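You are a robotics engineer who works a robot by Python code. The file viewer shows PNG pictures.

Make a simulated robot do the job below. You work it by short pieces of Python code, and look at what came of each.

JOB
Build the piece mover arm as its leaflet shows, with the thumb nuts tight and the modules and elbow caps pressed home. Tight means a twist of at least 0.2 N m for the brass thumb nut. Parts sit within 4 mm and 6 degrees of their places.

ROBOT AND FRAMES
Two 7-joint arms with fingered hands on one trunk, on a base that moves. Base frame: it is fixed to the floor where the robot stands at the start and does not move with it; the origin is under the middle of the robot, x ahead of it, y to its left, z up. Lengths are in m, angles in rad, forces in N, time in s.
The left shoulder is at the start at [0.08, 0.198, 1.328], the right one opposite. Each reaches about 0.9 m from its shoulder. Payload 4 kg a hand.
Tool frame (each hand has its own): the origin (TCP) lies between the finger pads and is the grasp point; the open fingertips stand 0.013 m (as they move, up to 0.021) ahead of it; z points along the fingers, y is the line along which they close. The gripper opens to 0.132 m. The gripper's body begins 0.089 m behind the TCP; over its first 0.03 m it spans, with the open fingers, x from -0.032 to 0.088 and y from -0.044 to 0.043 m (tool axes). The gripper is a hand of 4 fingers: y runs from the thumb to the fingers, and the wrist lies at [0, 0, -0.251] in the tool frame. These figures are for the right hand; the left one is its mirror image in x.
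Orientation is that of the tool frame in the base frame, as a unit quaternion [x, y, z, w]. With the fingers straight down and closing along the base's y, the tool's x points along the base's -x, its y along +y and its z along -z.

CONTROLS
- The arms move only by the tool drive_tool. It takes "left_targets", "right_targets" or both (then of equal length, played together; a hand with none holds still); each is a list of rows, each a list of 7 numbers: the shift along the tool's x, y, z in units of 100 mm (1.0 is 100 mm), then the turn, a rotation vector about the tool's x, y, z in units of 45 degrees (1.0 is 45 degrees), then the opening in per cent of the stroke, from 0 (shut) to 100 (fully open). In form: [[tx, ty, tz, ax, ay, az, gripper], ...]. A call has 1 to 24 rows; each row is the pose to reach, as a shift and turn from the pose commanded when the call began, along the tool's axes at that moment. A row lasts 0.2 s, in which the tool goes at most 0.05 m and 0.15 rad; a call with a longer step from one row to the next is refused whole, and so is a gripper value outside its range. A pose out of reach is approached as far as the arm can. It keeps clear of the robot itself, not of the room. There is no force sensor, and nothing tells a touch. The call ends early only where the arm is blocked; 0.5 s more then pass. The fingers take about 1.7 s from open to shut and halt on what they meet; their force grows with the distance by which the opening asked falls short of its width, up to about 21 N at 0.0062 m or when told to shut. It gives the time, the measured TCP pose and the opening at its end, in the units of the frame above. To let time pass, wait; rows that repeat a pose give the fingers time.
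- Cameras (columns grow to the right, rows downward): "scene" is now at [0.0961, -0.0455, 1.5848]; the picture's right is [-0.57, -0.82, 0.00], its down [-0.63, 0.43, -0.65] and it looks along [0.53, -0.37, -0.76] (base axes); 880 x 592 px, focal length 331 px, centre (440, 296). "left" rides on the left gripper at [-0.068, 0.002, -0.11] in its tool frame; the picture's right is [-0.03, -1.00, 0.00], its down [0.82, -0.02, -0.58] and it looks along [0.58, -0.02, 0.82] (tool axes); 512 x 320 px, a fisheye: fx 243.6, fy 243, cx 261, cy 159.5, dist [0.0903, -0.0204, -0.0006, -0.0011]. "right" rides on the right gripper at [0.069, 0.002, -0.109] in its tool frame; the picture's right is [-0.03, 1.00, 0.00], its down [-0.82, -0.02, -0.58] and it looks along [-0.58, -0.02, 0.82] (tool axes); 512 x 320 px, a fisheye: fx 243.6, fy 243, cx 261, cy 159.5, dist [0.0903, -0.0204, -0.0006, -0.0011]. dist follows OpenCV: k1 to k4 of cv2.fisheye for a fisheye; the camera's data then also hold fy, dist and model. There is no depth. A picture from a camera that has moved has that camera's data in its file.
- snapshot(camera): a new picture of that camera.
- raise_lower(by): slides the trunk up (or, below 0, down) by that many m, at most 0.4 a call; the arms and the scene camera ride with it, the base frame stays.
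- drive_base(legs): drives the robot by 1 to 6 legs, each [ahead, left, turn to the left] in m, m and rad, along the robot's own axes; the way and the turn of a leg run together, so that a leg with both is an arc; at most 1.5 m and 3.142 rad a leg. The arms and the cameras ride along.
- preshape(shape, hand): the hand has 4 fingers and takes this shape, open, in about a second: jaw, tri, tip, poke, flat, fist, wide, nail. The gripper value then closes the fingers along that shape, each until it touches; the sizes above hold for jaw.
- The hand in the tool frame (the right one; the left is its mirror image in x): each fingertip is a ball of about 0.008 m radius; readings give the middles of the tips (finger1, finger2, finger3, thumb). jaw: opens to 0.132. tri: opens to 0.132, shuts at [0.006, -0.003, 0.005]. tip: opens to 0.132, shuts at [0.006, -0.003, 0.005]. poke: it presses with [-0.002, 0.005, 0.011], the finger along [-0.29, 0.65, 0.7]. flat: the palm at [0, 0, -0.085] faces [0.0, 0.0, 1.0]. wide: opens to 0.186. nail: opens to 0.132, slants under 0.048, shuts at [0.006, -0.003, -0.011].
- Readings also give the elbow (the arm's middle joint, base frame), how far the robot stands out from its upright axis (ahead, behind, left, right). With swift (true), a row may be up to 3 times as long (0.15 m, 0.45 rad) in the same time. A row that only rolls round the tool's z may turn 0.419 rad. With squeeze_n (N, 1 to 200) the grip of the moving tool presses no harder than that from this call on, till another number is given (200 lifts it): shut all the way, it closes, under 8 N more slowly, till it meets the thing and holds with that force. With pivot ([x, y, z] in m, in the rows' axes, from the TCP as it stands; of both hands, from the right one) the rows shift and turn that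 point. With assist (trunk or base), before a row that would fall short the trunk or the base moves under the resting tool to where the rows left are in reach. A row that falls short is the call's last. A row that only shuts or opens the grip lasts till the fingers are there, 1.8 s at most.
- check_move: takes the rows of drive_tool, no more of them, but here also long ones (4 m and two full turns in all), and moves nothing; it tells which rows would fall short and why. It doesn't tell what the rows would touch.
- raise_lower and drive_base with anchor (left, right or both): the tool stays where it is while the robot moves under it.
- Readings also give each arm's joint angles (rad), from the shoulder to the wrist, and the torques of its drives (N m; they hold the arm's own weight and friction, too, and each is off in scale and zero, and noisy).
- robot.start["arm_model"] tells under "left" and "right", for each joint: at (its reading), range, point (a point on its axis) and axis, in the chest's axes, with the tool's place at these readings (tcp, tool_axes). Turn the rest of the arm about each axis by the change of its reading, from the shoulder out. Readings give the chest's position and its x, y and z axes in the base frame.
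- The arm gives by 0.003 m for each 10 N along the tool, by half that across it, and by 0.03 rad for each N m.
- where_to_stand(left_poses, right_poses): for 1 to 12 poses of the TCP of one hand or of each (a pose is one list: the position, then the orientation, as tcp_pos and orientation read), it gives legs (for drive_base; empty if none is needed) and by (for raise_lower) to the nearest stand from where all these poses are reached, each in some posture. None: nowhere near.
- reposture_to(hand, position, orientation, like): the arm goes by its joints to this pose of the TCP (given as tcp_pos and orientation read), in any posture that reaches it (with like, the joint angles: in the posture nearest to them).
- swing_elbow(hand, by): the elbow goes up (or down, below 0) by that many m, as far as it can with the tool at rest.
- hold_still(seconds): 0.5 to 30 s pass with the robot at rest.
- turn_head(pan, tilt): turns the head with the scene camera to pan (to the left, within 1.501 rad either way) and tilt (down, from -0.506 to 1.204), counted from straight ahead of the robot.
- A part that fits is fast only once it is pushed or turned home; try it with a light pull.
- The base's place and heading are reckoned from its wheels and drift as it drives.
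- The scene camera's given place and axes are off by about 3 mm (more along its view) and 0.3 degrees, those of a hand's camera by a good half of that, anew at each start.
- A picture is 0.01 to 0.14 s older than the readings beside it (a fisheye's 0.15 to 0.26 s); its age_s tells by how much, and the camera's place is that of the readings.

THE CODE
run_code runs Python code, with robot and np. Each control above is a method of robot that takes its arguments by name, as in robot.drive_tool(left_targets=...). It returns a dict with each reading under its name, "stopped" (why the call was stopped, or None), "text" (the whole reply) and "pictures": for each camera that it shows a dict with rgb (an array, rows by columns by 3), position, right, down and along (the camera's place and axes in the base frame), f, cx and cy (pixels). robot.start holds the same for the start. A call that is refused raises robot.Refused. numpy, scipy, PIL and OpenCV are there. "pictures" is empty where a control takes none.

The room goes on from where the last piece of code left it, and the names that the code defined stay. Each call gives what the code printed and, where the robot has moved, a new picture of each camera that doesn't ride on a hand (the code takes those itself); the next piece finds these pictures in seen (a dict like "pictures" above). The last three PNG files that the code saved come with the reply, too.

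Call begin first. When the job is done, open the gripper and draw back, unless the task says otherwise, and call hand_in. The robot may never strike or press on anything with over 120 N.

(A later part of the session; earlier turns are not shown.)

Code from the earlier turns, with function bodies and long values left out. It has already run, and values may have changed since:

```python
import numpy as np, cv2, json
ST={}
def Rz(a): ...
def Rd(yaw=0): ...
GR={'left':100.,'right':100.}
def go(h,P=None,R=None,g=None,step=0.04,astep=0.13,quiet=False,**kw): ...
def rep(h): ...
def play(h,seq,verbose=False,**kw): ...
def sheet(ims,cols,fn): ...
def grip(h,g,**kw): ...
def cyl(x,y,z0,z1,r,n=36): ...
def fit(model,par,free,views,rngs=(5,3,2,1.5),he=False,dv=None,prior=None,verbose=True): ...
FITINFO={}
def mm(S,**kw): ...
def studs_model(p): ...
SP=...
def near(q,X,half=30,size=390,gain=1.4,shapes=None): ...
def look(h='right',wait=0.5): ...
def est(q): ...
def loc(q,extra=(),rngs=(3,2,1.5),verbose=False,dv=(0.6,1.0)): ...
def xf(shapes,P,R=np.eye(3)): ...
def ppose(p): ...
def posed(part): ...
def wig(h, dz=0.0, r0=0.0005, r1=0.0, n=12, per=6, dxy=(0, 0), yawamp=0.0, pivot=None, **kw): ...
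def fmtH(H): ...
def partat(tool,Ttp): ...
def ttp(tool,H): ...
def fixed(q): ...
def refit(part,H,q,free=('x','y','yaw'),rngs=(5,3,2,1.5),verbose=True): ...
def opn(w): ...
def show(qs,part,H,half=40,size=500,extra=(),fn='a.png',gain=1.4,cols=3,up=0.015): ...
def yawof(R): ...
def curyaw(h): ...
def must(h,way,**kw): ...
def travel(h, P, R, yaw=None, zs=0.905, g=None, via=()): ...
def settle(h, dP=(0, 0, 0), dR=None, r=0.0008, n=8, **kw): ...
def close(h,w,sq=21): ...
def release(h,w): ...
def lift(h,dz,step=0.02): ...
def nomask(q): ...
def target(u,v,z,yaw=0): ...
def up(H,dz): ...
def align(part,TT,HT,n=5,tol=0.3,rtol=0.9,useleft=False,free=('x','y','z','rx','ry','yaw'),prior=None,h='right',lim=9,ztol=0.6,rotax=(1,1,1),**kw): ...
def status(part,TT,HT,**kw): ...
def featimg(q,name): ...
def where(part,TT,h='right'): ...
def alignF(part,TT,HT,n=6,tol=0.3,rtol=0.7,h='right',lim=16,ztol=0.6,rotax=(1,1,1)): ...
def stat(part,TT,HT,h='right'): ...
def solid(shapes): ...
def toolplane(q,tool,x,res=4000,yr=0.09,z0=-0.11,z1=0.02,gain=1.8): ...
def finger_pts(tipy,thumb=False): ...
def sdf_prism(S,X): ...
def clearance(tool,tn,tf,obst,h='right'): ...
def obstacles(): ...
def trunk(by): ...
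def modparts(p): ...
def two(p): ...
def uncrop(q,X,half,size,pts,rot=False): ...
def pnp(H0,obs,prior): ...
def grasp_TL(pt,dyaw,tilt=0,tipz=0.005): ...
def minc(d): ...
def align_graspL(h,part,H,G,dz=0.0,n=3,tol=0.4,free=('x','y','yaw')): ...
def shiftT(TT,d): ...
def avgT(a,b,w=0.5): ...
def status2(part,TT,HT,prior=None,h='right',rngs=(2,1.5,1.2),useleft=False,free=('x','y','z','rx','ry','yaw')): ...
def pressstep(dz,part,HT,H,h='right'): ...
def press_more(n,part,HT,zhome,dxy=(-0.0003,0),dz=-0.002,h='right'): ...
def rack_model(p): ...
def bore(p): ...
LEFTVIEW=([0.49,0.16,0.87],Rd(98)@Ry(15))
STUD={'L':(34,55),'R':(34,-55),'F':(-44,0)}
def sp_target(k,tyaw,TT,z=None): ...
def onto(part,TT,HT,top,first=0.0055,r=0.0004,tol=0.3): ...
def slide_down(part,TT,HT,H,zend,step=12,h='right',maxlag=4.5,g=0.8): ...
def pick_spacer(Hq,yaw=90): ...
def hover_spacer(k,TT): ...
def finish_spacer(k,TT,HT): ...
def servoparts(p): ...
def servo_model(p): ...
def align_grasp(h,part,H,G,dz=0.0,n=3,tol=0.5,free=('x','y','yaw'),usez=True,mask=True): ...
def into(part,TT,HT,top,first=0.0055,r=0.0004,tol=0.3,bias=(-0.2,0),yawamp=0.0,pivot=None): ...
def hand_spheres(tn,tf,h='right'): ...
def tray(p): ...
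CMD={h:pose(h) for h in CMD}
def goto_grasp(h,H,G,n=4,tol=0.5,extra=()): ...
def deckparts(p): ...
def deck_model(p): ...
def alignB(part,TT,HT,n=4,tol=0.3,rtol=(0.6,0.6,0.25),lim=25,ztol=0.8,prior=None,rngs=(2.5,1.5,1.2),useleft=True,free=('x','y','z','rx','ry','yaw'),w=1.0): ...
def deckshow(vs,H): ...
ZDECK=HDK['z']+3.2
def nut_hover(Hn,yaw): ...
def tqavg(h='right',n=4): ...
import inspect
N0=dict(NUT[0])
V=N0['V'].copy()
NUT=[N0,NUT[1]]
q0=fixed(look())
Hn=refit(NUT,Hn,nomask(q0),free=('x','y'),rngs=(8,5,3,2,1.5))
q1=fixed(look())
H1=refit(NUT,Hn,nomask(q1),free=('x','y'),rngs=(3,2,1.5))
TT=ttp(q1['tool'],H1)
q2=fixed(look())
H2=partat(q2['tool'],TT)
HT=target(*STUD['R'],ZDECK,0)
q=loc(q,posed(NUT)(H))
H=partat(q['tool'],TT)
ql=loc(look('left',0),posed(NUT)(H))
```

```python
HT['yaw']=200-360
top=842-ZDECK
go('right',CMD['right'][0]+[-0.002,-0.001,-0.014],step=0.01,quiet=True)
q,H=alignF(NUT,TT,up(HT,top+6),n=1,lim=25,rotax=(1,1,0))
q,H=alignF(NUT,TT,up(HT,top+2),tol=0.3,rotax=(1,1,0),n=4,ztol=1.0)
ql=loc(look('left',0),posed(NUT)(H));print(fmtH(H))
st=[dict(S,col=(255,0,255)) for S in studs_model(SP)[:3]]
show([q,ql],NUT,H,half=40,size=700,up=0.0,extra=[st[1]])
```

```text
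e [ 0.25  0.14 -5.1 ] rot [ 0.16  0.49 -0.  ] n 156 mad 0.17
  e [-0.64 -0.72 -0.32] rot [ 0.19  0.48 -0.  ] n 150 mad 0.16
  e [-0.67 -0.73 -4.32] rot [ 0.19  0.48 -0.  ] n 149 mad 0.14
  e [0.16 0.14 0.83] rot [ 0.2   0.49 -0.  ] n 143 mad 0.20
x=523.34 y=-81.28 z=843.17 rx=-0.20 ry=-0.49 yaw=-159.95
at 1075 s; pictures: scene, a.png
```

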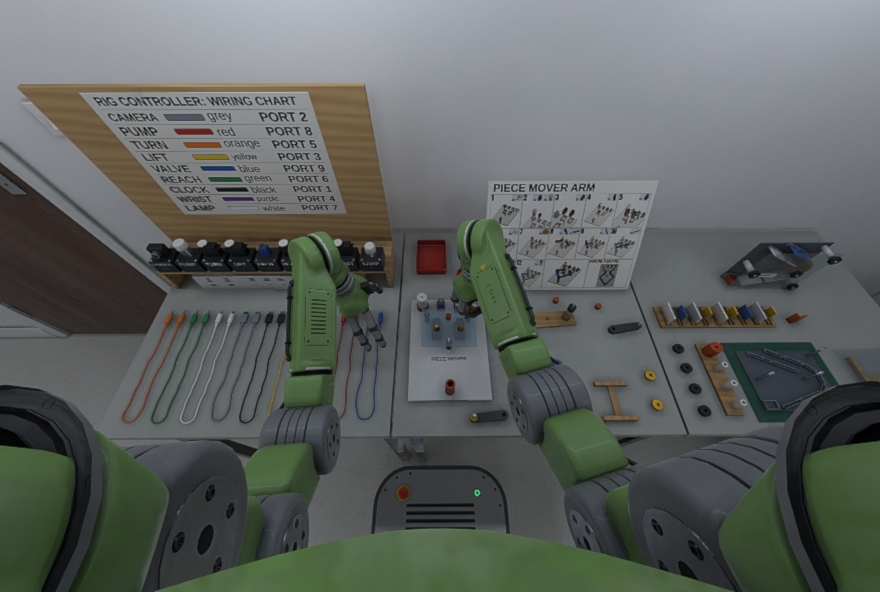

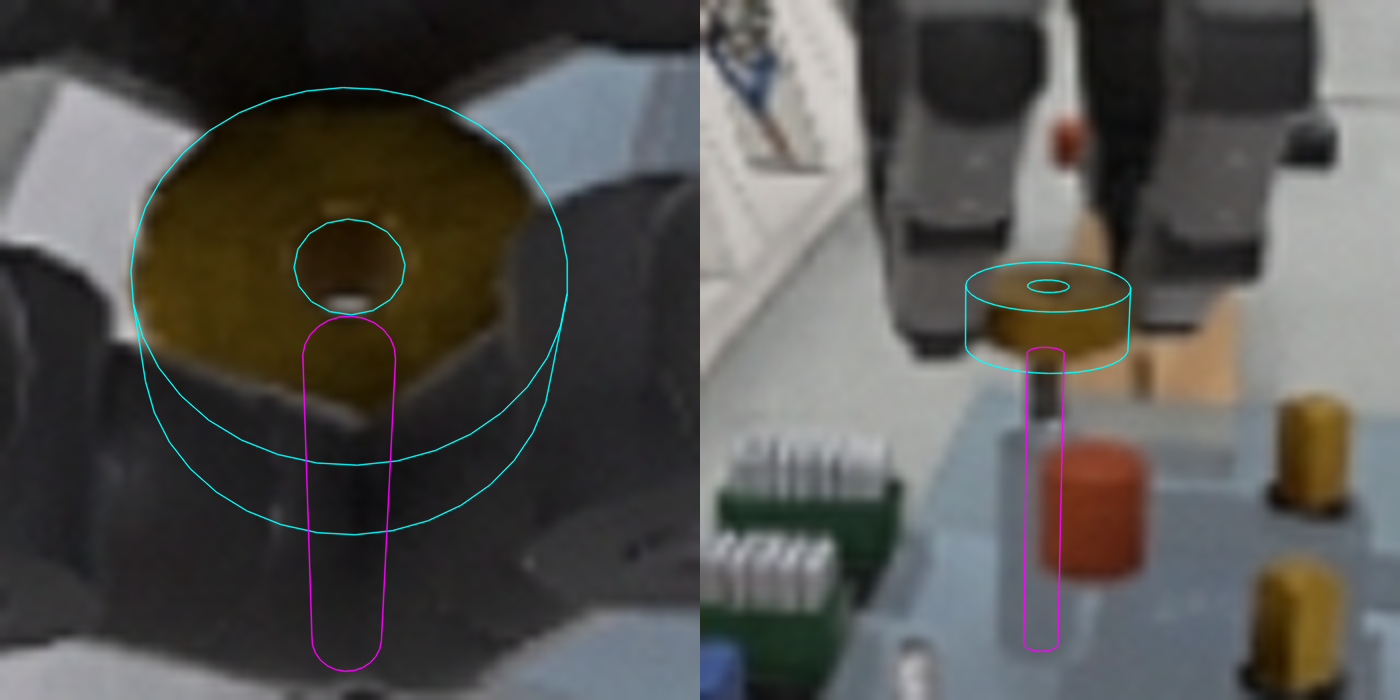

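```python
print('free',ST['right_joint torques'],np.round((q['tool'][0]-CMD['right'][0])*1000,2))
wig('right',-0.005,0.0004,0.0004,n=18);q,H=stat(NUT,TT,HT)
ql=loc(look('left',0),posed(NUT)(H));print(fmtH(H),q['tips'].tolist())
show([q,ql],NUT,H,half=40,size=700,up=0.0,extra=[st[1]])
```

```text
free [-1.0, 12.31, 11.75, 6.33, -0.07, 0.2, 0.07] [ 1.79  0.28 -0.14]
rel x=-0.24 y=-0.28 z=7.99 rx=-0.23 ry=-0.51 yaw=0.05 tool-cmd [1.7  0.14 0.04] tq [11.34, 11.18, 6.29] w 0.0
x=523.26 y=-81.43 z=838.36 rx=-0.23 ry=-0.51 yaw=-159.95 [[18.2, 1.7, 3.5], [-18.4, 4.5, 5.4], [-17.9, -3.3, 5.1000000000000005], [19.400000000000002, -5.2, 4.8]]
at 1080 s; pictures: scene, a.png
```

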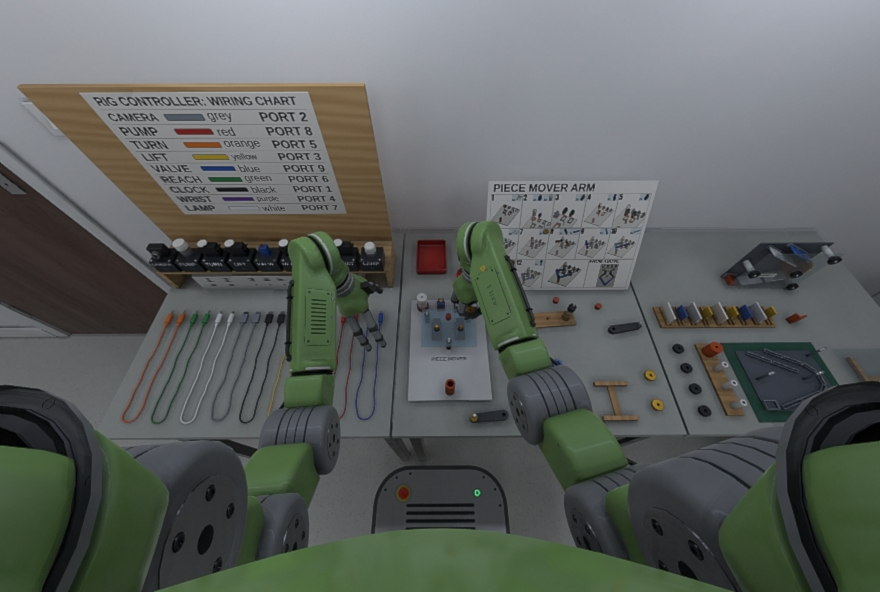

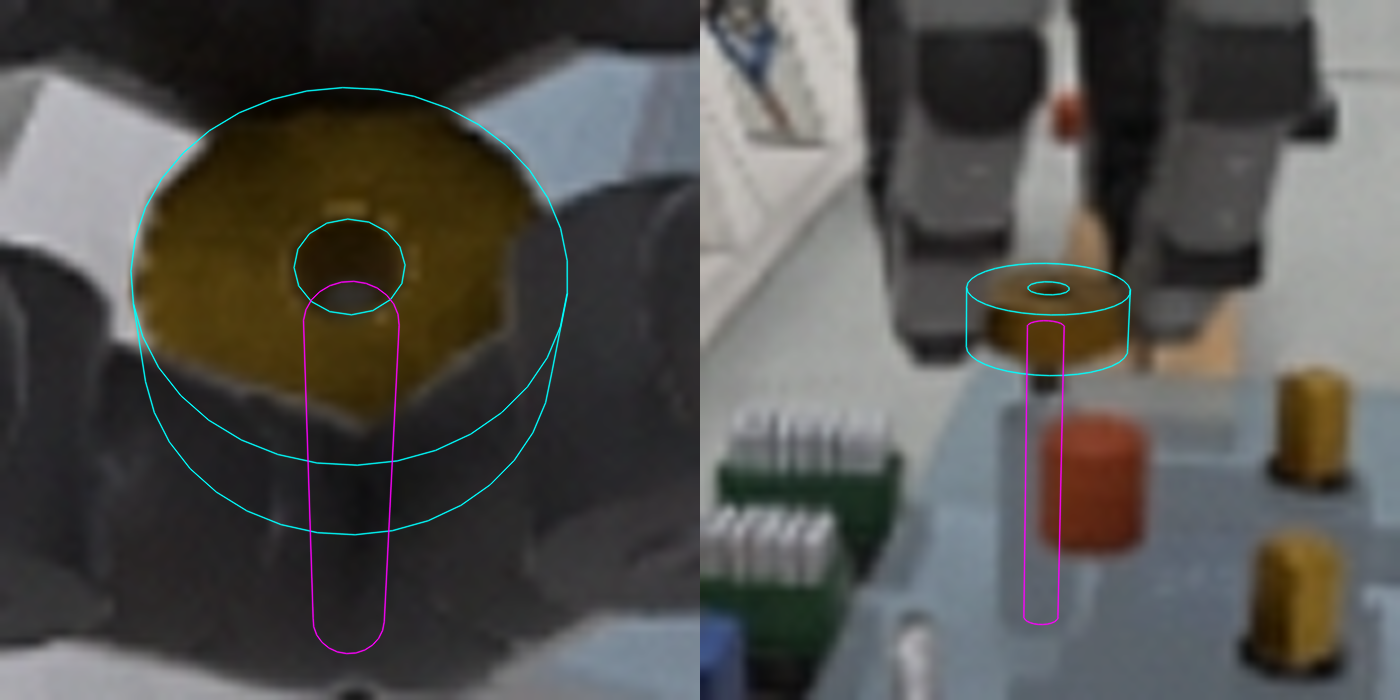

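```python
qs=[]
for k in range(3):
    wig('right',-0.002,0.0002,0.0002,n=6,per=4);q,H=stat(NUT,TT,HT);qs.append((q,H))
    if (q['tool'][0][2]-CMD['right'][0][2])*1000>1.0: break
ql=loc(look('left',0),posed(NUT)(H));print(fmtH(H),q['tips'].tolist())
show([q,ql],NUT,H,half=40,size=700,up=0.0,extra=[st[1]])
```

```text
rel x=0.23 y=-0.52 z=6.39 rx=-0.22 ry=-0.46 yaw=0.07 tool-cmd [ 2.19 -0.1   0.44] tq [11.63, 11.68, 6.34] w 0.0
rel x=0.48 y=-0.42 z=5.15 rx=-0.08 ry=-0.50 yaw=0.05 tool-cmd [ 2.42 -0.03  1.19] tq [11.07, 10.84, 5.47] w 0.0
x=523.97 y=-81.56 z=835.51 rx=-0.08 ry=-0.50 yaw=-159.95 [[18.2, 1.7, 3.5], [-18.599999999999998, 2.9, 4.8], [-18.0, -2.5, 4.6], [19.400000000000002, -5.2, 4.8]]
at 1084 s; pictures: scene, a.png
```

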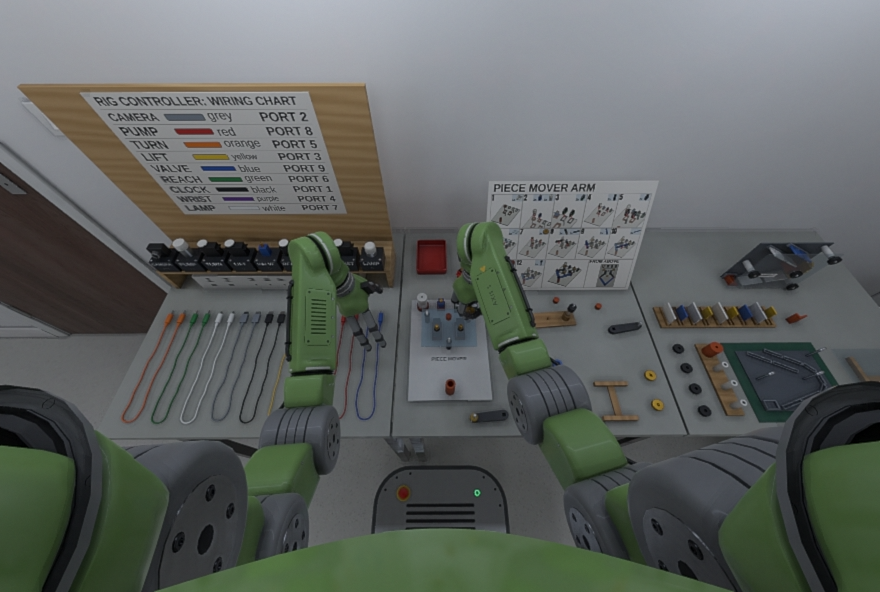

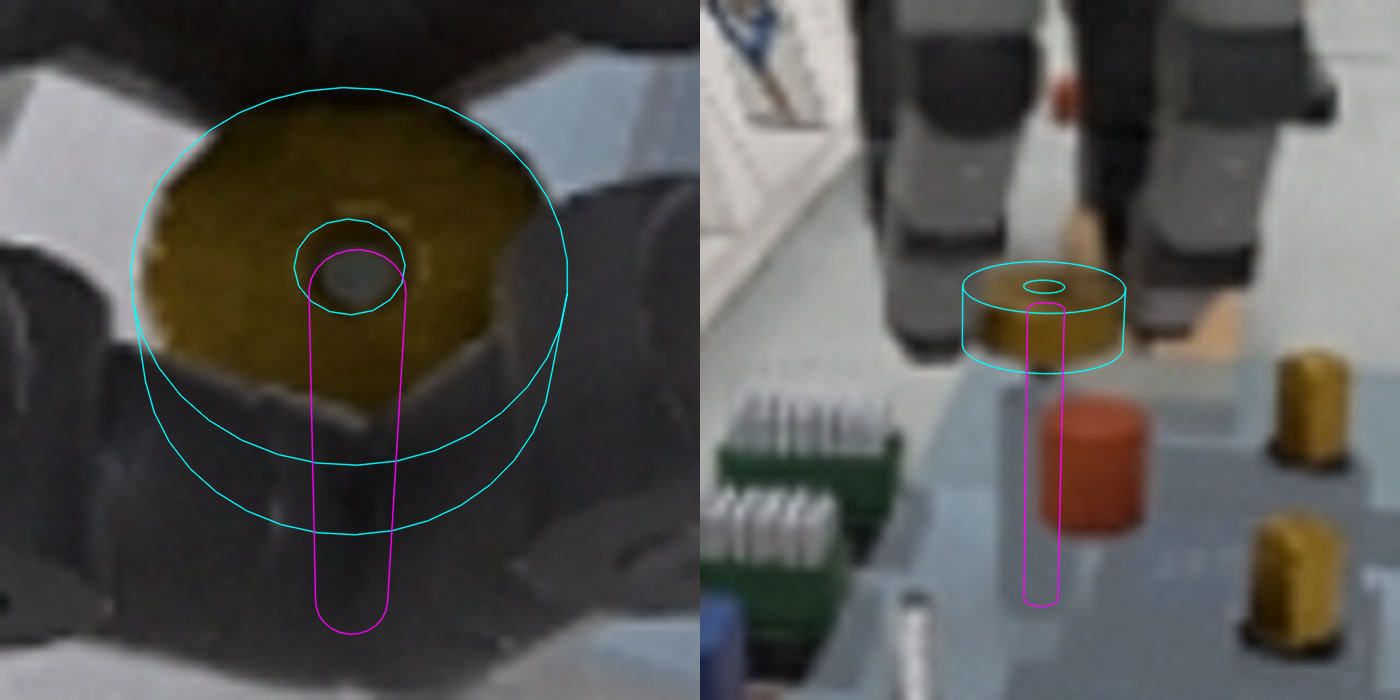

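```python
def turn(dyaw,dz,HT,TT,fix=0.6,h='right',part=None,q=None,astep=0.13):
    # turn about the stud's axis, pulling the tool toward its ideal place
    P0,R0=CMD[h];dP=np.zeros(3)
    if q is not None:
        H=partat(q['tool'],TT);dP[:2]=fix*np.array([HT['x']-H['x'],HT['y']-H['y']])*1e-3
    n=int(np.ceil(abs(np.radians(dyaw))/astep));seq=[];c=R0@np.r_[TT[0][:2],0]
    for i in range(1,n+1):
        t=i/n;Q=Rz(dyaw*t);seq.append((P0+c-Q@c+(dP+[0,0,dz*1e-3])*t,Q@R0,GR[h]))
    play(h,seq)
def nstat(HT,TT):
    q,H=where(NUT,TT);T=tqavg('right',2)
    yc=curyaw('right')
    print('yaw %.0f lagyaw %.1f'%(yc,(H['yaw']-yc+180)%360-180),'rel',np.round([H[k]-HT[k] for k in 'xyz'],2),'tilt',np.round([H['rx'],H['ry']],1),'tool-cmd',np.round((q['tool'][0]-CMD['right'][0])*1000,2),'tq',np.round(T[[1,2,3,6]],2),'w',ST['right_grip_width'])
    return q,H
q,H=nstat(HT,TT);ims=[]
for k in range(3):
    turn(-45,-0.5,HT,TT,q=q);q,H=nstat(HT,TT)
    ims.append(near(q,ppose(H)[0],half=40,size=500,shapes=posed(NUT)(H)+[st[1]]).rotate(180))
    ql=loc(look('left',0),posed(NUT)(H));ims.append(near(ql,ppose(H)[0],half=30,size=500).rotate(180))
sheet(ims[0::2]+ims[1::2],3,'a.png')
```

```text
yaw 200 lagyaw 0.1 rel [ 0.48 -0.43  5.17] tilt [-0.1 -0.5] tool-cmd [ 2.42 -0.04  1.22] tq [11.   10.68  5.9   0.05] w 0.0
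yaw 155 lagyaw 0.0 rel [ 0.31 -0.3   4.23] tilt [-0.4 -0.3] tool-cmd [ 2.57 -0.15  0.78] tq [11.08 10.4   5.51  0.08] w 0.0
yaw 110 lagyaw 0.1 rel [-0.1  -0.33  4.02] tilt [-0.6 -0. ] tool-cmd [ 2.36 -0.34  1.07] tq [10.88 10.22  5.56  0.09] w 0.0
yaw 65 lagyaw 0.1 rel [-0.37 -0.4   3.73] tilt [-0.5  0.2] tool-cmd [ 2.01 -0.6   1.27] tq [10.34  9.25  5.19  0.06] w 0.0
at 1096 s; pictures: scene, a.png
```

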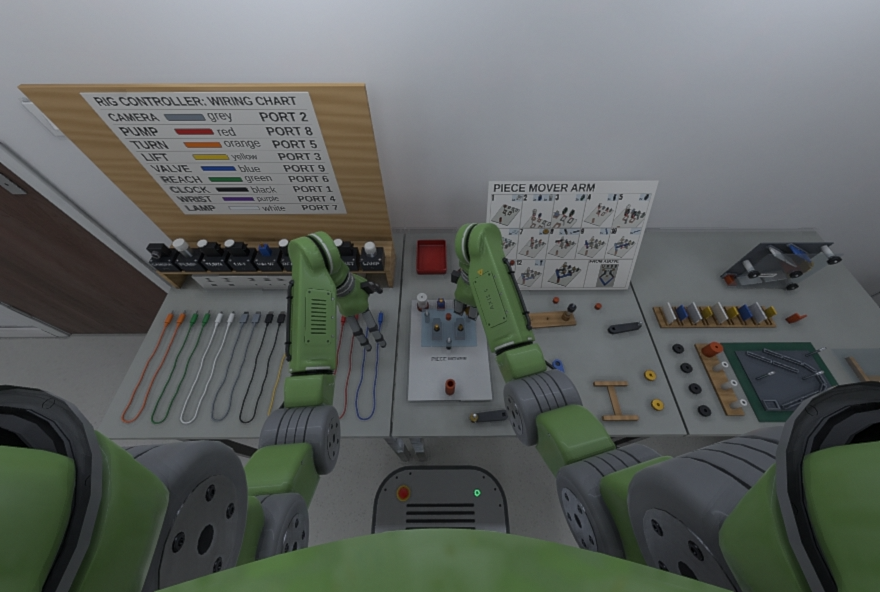

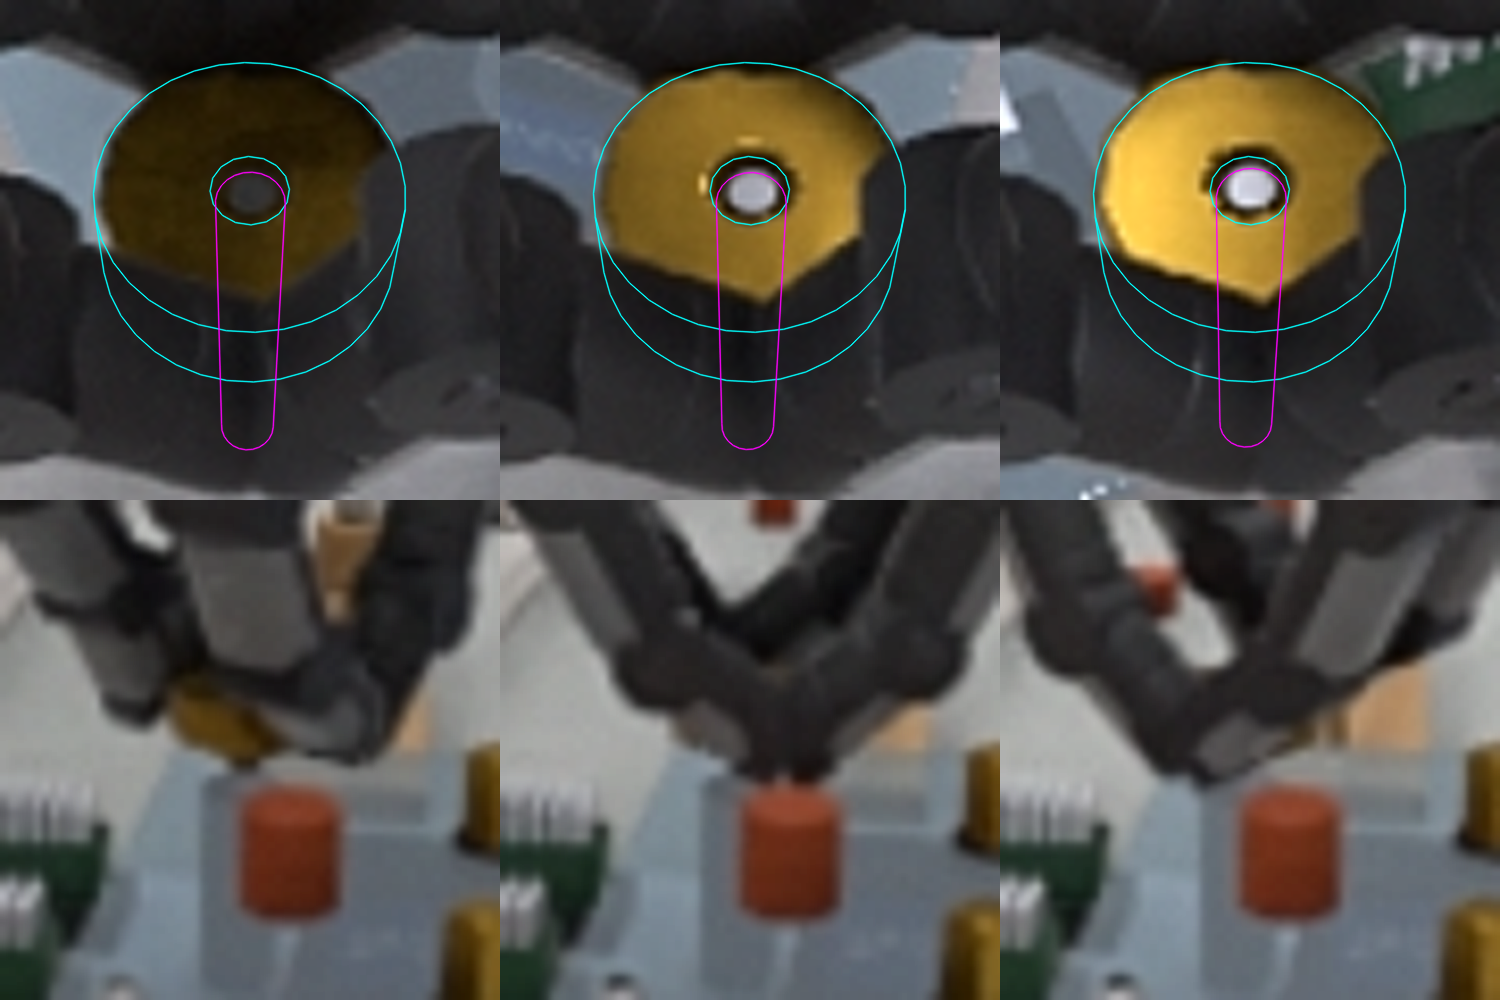

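```python
ims=[]
for k in range(4):
    turn(-41,-0.2,HT,TT,q=q);q,H=nstat(HT,TT)
    ims.append(near(q,ppose(H)[0],half=40,size=390,shapes=posed(NUT)(H)+[st[1]]).rotate(180))
    ql=loc(look('left',0),posed(NUT)(H));ims.append(near(ql,ppose(H)[0],half=30,size=390).rotate(180))
    if abs(ST['right_joint torques'][6]-0.05)>0.25: break
sheet(ims[0::2]+ims[1::2],len(ims)//2,'a.png');print(ST['right_joint angles'])
```

```text
yaw 24 lagyaw 0.1 rel [-0.86 -0.21  4.21] tilt [-0.1  0.2] tool-cmd [ 1.29 -0.7   1.96] tq [10.93  9.36  5.42  0.06] w 0.0
yaw -17 lagyaw -0.1 rel [-0.5   0.05  3.19] tilt [0.1 0.1] tool-cmd [ 1.14 -0.56  1.14] tq [11.81  9.53  5.46  0.1 ] w 0.0
yaw -58 lagyaw -0.2 rel [0.24 0.39 2.86] tilt [0.2 0.2] tool-cmd [ 1.65 -0.2   1.  ] tq [12.56  9.98  5.9   0.08] w 0.0
yaw -99 lagyaw -0.1 rel [0.24 0.1  2.53] tilt [ 0.1 -0.5] tool-cmd [ 1.67 -0.22  0.88] tq [11.2   8.62  5.31  0.08] w 0.0
[-0.265, 0.278, 0.234, 1.358, 2.246, 2.37, 2.672]
at 1108 s; pictures: scene, a.png
```

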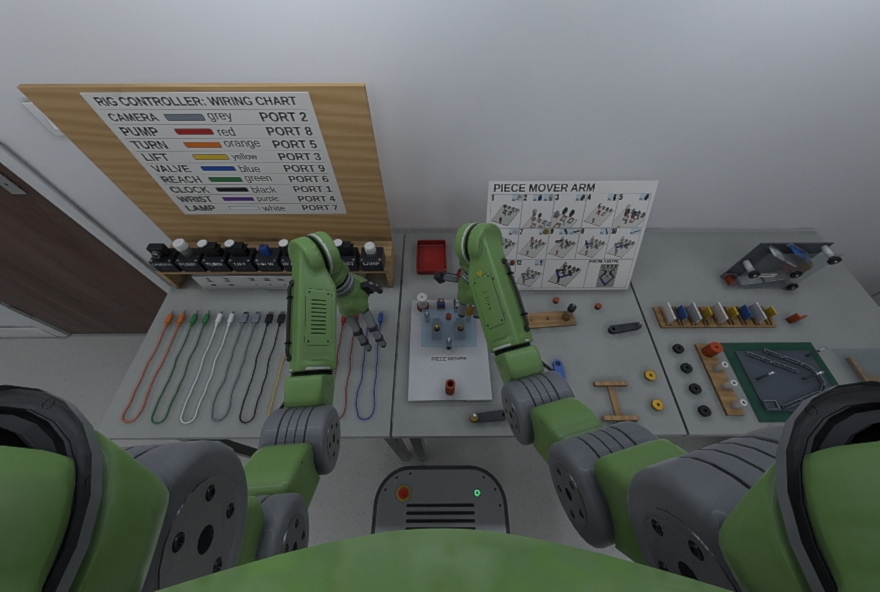

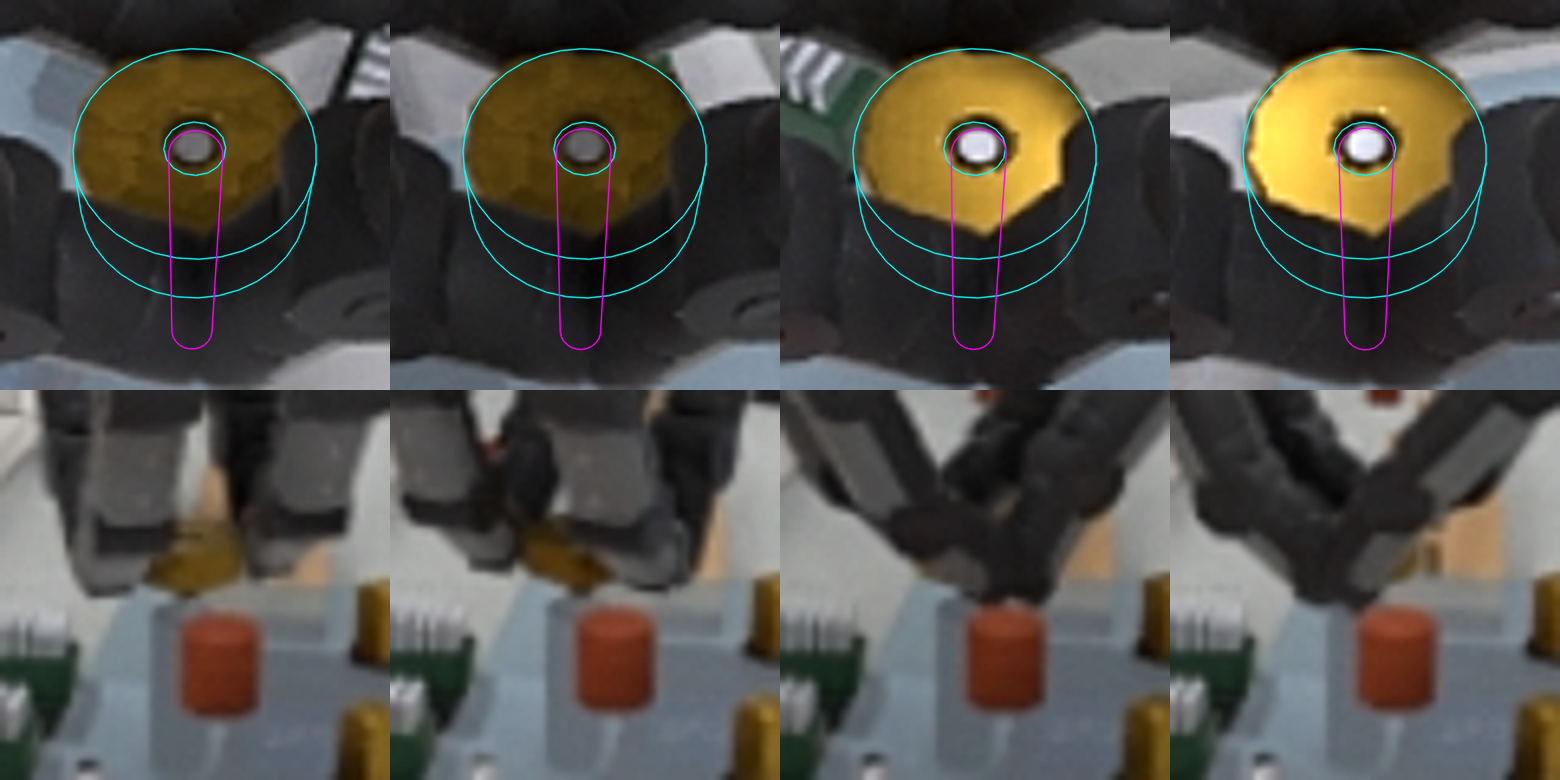

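```python
P=q['tool'][0]
print([ (yw,list(clearance((P+[0,0,0.002],Rd(yw)),20,20,{k:v for k,v in obstacles().items() if k not in('deck','studR','spR')}).items())[0]) for yw in range(-100,220,20)])
release('right',24)
go('right',CMD['right'][0]+[0,0,0.003],step=0.003,quiet=True)
qa=loc(look(),posed(NUT)(up(HT,3)));ql=loc(look('left',0),posed(NUT)(up(HT,3)))
Hs=fit(posed(NUT),up(HT,3),['z'],[nomask(qa)],rngs=(3,2,1.5));print(Hs['z']-ZDECK)
show([qa,ql],NUT,Hs,half=45,size=700,up=0.0,extra=[st[1]])
```

```text
[(-100, ('servoR', 10.3)), (-80, ('servoR', 10.3)), (-60, ('servoR', 12.8)), (-40, ('servoR', 15.3)), (-20, ('servoR', 11.0)), (0, ('servoR', 10.3)), (20, ('servoR', 6.2)), (40, ('servoR', 6.0)), (60, ('servoR', 11.6)), (80, ('servoR', 5.4)), (100, ('servoR', 6.8)), (120, ('servoR', 12.8)), (140, ('servoR', 15.3)), (160, ('servoR', 11.0)), (180, ('servoR', 10.3)), (200, ('servoR', 6.2))]
n [38] mad 0.80 z=833.65(0.25)
3.280611719921012
at 1110 s; pictures: scene, a.png
```

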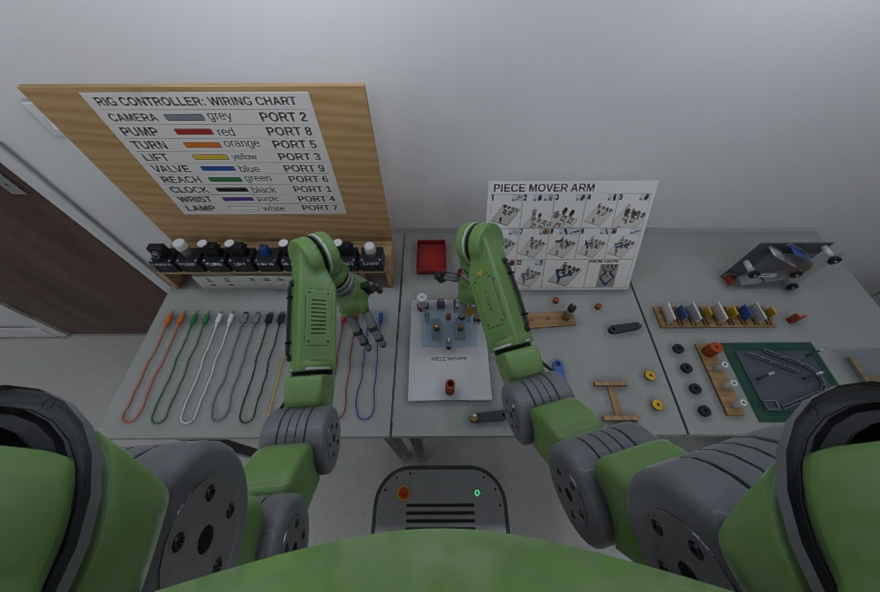

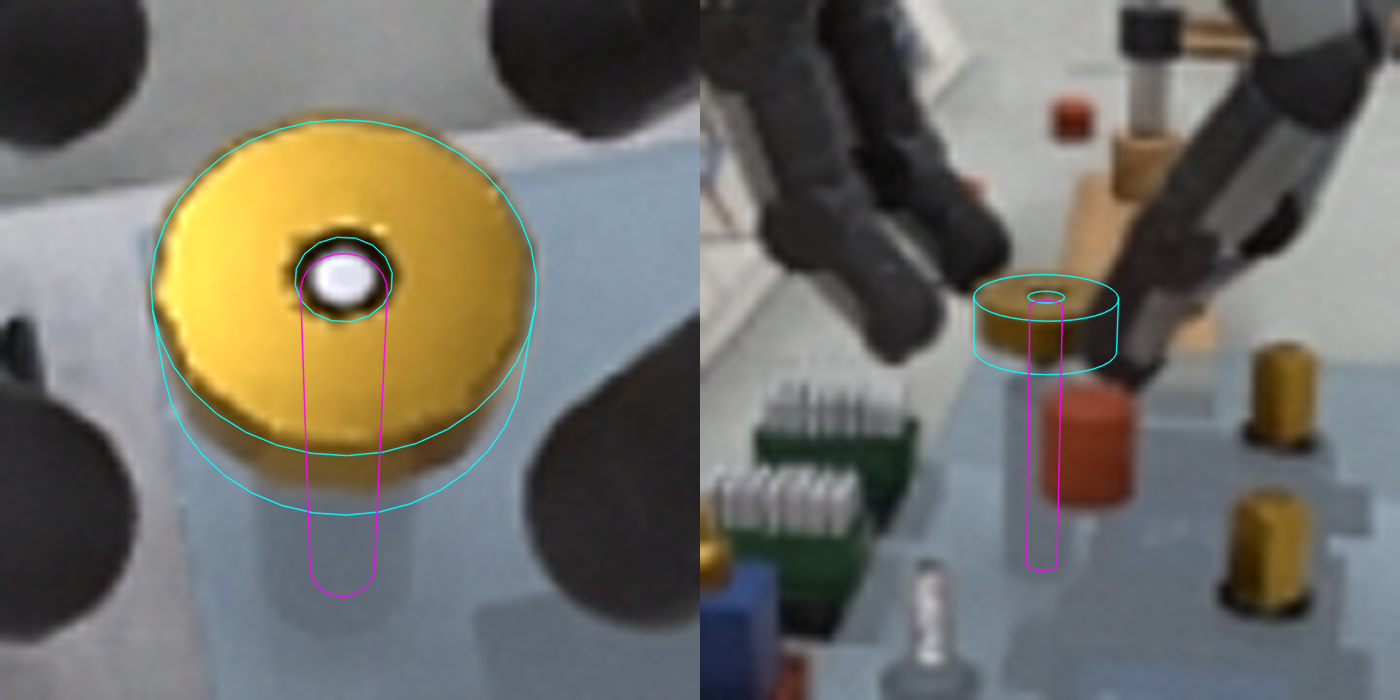

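```python
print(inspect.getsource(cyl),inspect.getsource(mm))
def nutm(r=13.2,h=8):
    a=dict(NUT[0]);V=a['V'].copy();V[:,:2]*=r*1e-3/np.linalg.norm(V[0,:2]);V[36:,2]=h*1e-3;a['V']=V
    b=dict(NUT[1]);V=b['V'].copy();V[:16,2]=(h-0.5)*1e-3;V[16:,2]=h*1e-3;V[:,:2]*=3.6e-3/np.linalg.norm(V[0,:2]);b['V']=V
    return [a,b]
p=dict(up(HT,6),r=13.2,h=8)
p=fit(lambda p:xf(nutm(p['r'],p['h']),*ppose(p)),p,['z','r'],[nomask(qa),nomask(ql)],rngs=(3,2,1.5,1.2))
show([qa,ql],nutm(p['r'],8),p,half=45,size=700,up=0.0)
```

```text
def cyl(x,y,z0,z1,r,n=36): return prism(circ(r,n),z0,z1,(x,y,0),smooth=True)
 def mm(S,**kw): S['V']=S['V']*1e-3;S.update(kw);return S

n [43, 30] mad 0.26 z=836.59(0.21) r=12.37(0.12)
at 1110 s; pictures: a.png
```

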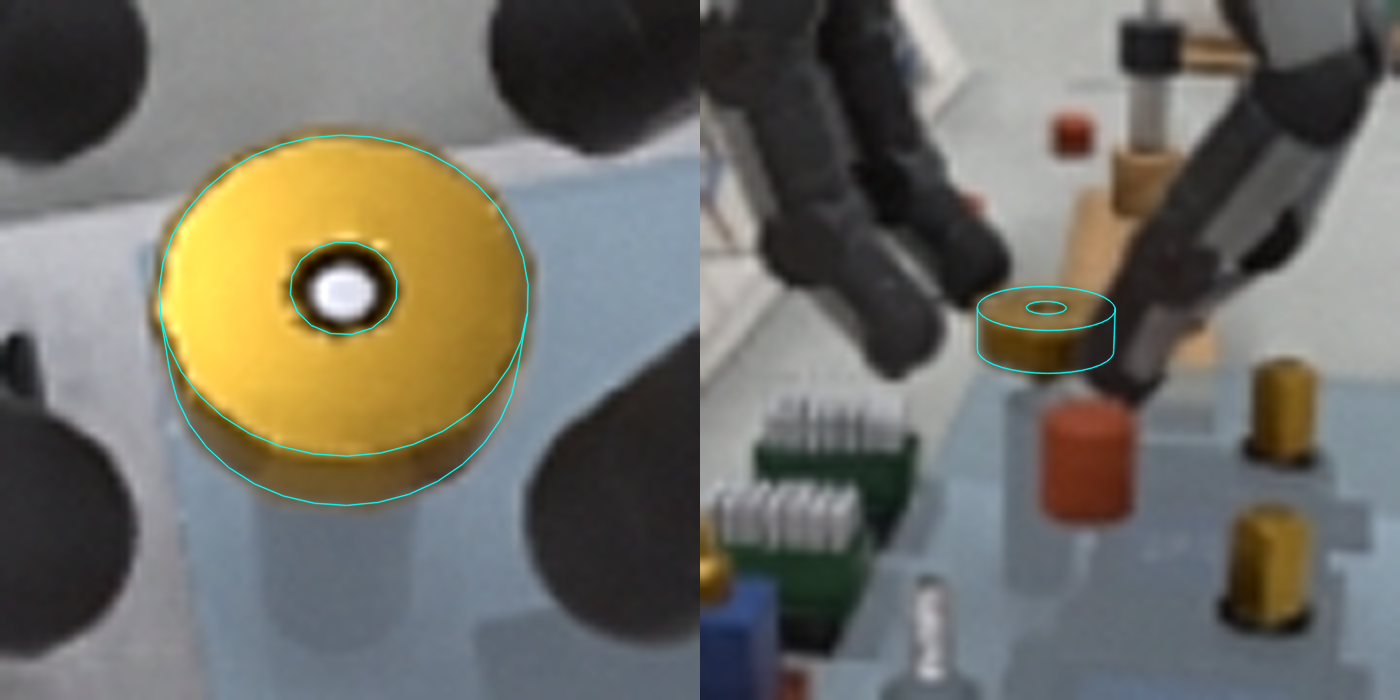

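```python
NUT=nutm(12.5,10);NUT[0]['V'][:36,2]=0.002
TT0=(np.array([0.0004,-0.0005,0.0137]),TT[1])
def nutz(HT,z0,useleft=True,show_=False):
    Hq=up(HT,z0);qa=loc(look(),posed(NUT)(Hq));vs=[nomask(qa)]
    if useleft: vs.append(nomask(loc(look('left',0),posed(NUT)(Hq))))
    Hs=fit(posed(NUT),Hq,['z'],vs,rngs=(3,2,1.5,1.2),verbose=False)
    print('nut z over deck %.2f'%(Hs['z']-ZDECK),[len(a) for a in FITINFO['rs']])
    if show_: show(vs,NUT,Hs,half=45,size=600,up=0.0)
    return Hs['z']-ZDECK,qa
def tool_to(Pt,n=3,tol=0.4,extra=()):
    for i in range(n+1):
        q=loc(look(),extra);e=Pt-q['tool'][0]
        if np.abs(e).max()*1000<tol or i==n: break
        if np.linalg.norm(e)>0.02: raise RuntimeError('far %s'%e)
        settle('right',e*0.85,r=0.0005,n=4)
    print('  tool e',np.round(e*1000,2));return q
def rewind(y1,dz=0.0):
    P0,R0=CMD['right'];y0=curyaw('right');n=int(np.ceil(abs(y1-y0)/20))
    if dz: go('right',P0+[0,0,dz],step=0.01,quiet=True)
    P1=CMD['right'][0];Tl=Rd(y0).T@R0
    play('right',[(P1,Rd(y0+(y1-y0)*i/n)@Tl,GR['right']) for i in range(1,n+1)])
def stroke(HT,z,y1,step=30,pitch=1.0,lim=0.2,zgrip=None,g=None):
    zt=max(ZDECK+z+10+2.5,ZDECK+14.0) if zgrip is None else zgrip
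    q=tool_to(np.array([HT['x'],HT['y'],zt])*1e-3,extra=posed(NUT)(up(HT,z)))
    t0=tqavg('right',2)[6]
    grip('right',opn(1.3) if g is None else g,squeeze_n=200);L=[];tight=False
    while curyaw('right')>y1+1:
        d=min(step,curyaw('right')-y1);zlow=(CMD['right'][0][2]*1000<ZDECK+13.3)
        turn(-d,0 if zlow else -pitch*d/360,HT,(np.zeros(3),None));t=ST['right_joint torques'][6]-0.05;L.append(round(t,2))
        if abs(t)>lim:
            t=tqavg('right',3)[6]-0.05;L.append('avg %.2f'%t)
            if abs(t)>lim: tight=True;break
    print('  free %.2f yaw %.0f'%(t0,curyaw('right')),L,'w',ST['right_grip_width']);return tight
z,qa=nutz(HT,4.2)
rewind(200,0.001)
z,qa=nutz(HT,z)
tight=stroke(HT,z,-100)
release('right',24);go('right',CMD['right'][0]+[0,0,0.003],step=0.003,quiet=True)
z,qa=nutz(HT,z-1,show_=True)
```

```text
nut z over deck 4.06 [42, 29]
nut z over deck 3.67 [44, 14]
  tool e [-0.43  0.35  0.7 ]
  free 0.05 yaw -100 [0.0, 0.0, 0.03, 0.01, -0.04, 0.0, 0.03, 0.05, -0.01, -0.07] w 0.0
nut z over deck 3.07 [44, 13]
at 1139 s; pictures: scene, a.png
```

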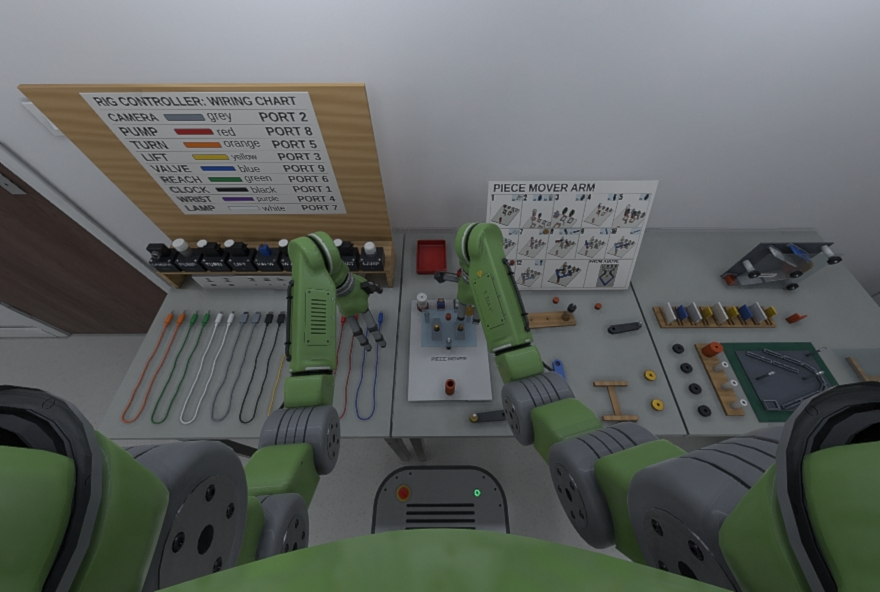

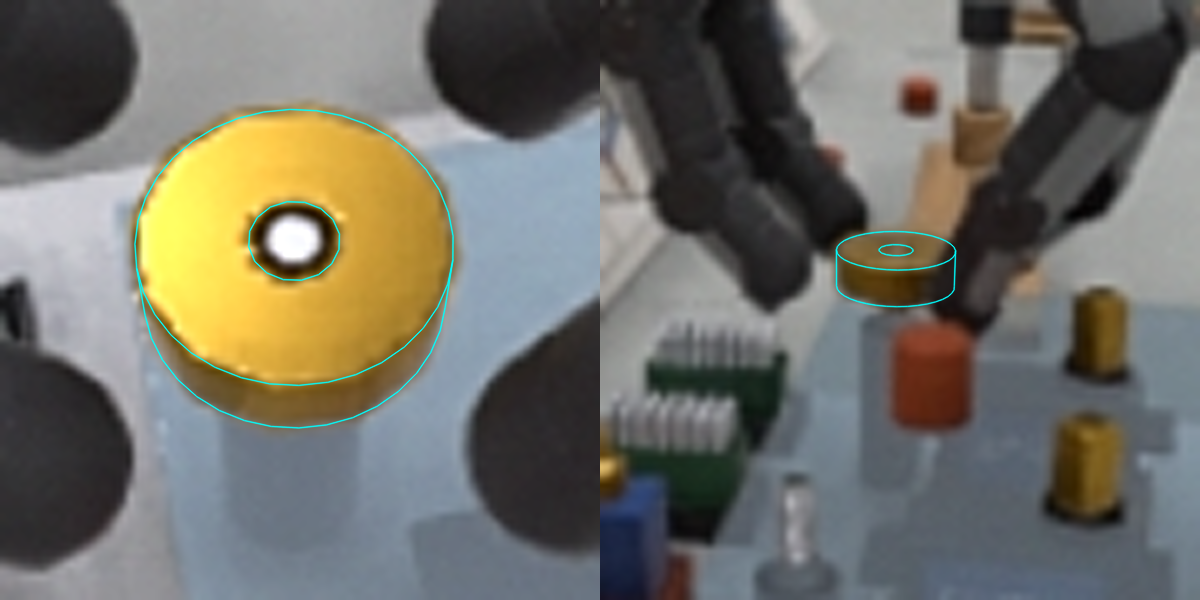

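```python
for k in range(2):
    rewind(200,0.001)
    tight=stroke(HT,z,-100,step=20)
    if tight: break
    release('right',24);go('right',CMD['right'][0]+[0,0,0.003],step=0.003,quiet=True)
    z,qa=nutz(HT,z-1,show_=True)
if tight:
    q,H=nstat(HT,TT0);ql=loc(look('left',0),posed(NUT)(H));show([q,ql],NUT,H,half=45,size=600,up=0.0)
```

```text
tool e [0.28 0.06 0.17]
  free 0.06 yaw -100 [-0.05, 0.0, -0.01, 0.05, -0.03, -0.02, 0.08, 0.05, 0.01, 0.07, -0.01, 0.03, 0.0, -0.04, 0.05] w 0.0002
nut z over deck 2.24 [44, 13]
  tool e [ 0.27 -0.24 -0.3 ]
  free 0.03 yaw -100 [-0.01, 0.01, 0.05, -0.03, 0.06, -0.01, -0.05, 0.0, -0.07, 0.01, -0.02, -0.03, -0.01, -0.06, -0.02] w 0.0
nut z over deck 1.55 [42, 13]
at 1198 s; pictures: scene, a.png
```

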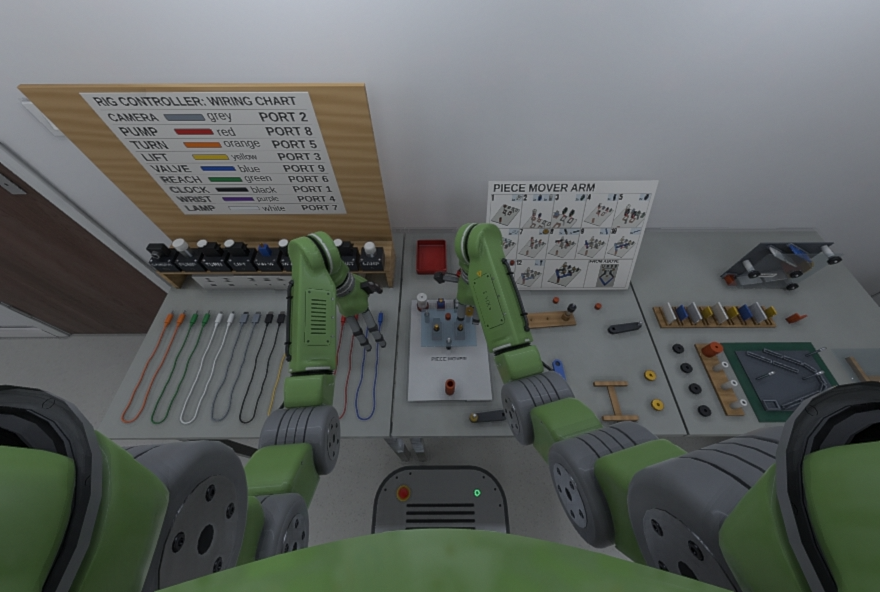

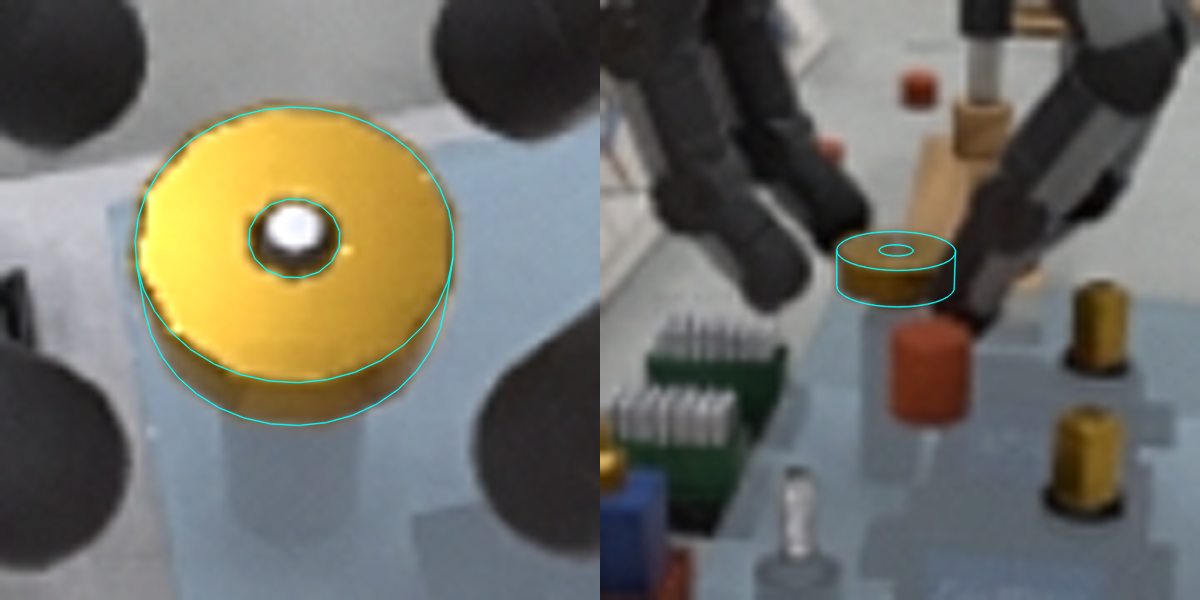

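```python
for k in range(2):
    rewind(200,0.001)
    tight=stroke(HT,z,-100,step=15,lim=0.17)
    if tight: break
    release('right',24);go('right',CMD['right'][0]+[0,0,0.003],step=0.003,quiet=True)
    z,qa=nutz(HT,z-0.8,show_=True)
if tight:
    q,H=nstat(HT,TT0);ql=loc(look('left',0),posed(NUT)(H));show([q,ql],NUT,H,half=45,size=600,up=0.0)
```

```text
tool e [-0.5   0.46 -0.87]
  free 0.09 yaw -100 [0.06, -0.01, 0.04, 0.08, 0.06, -0.02, -0.01, 0.03, 0.04, -0.01, 0.05, 0.07, 0.05, 0.07, 0.11, 0.06, 0.02, 0.08, 0.06, 0.03] w 0.0
nut z over deck 0.71 [39, 12]
  tool e [-0.21  0.07 -0.18]
  free 0.07 yaw -100 [0.11, 0.1, 0.11, 0.05, 0.13, 0.19, 'avg 0.11', 0.18, 'avg 0.15', 0.07, 0.03, 0.07, 0.07, 0.08, 0.14, 0.08, 0.09, 0.18, 'avg 0.15', 0.15, -0.03, 0.09, 0.0] w 0.0
nut z over deck 1.21 [40, 12]
at 1272 s; pictures: scene, a.png
```

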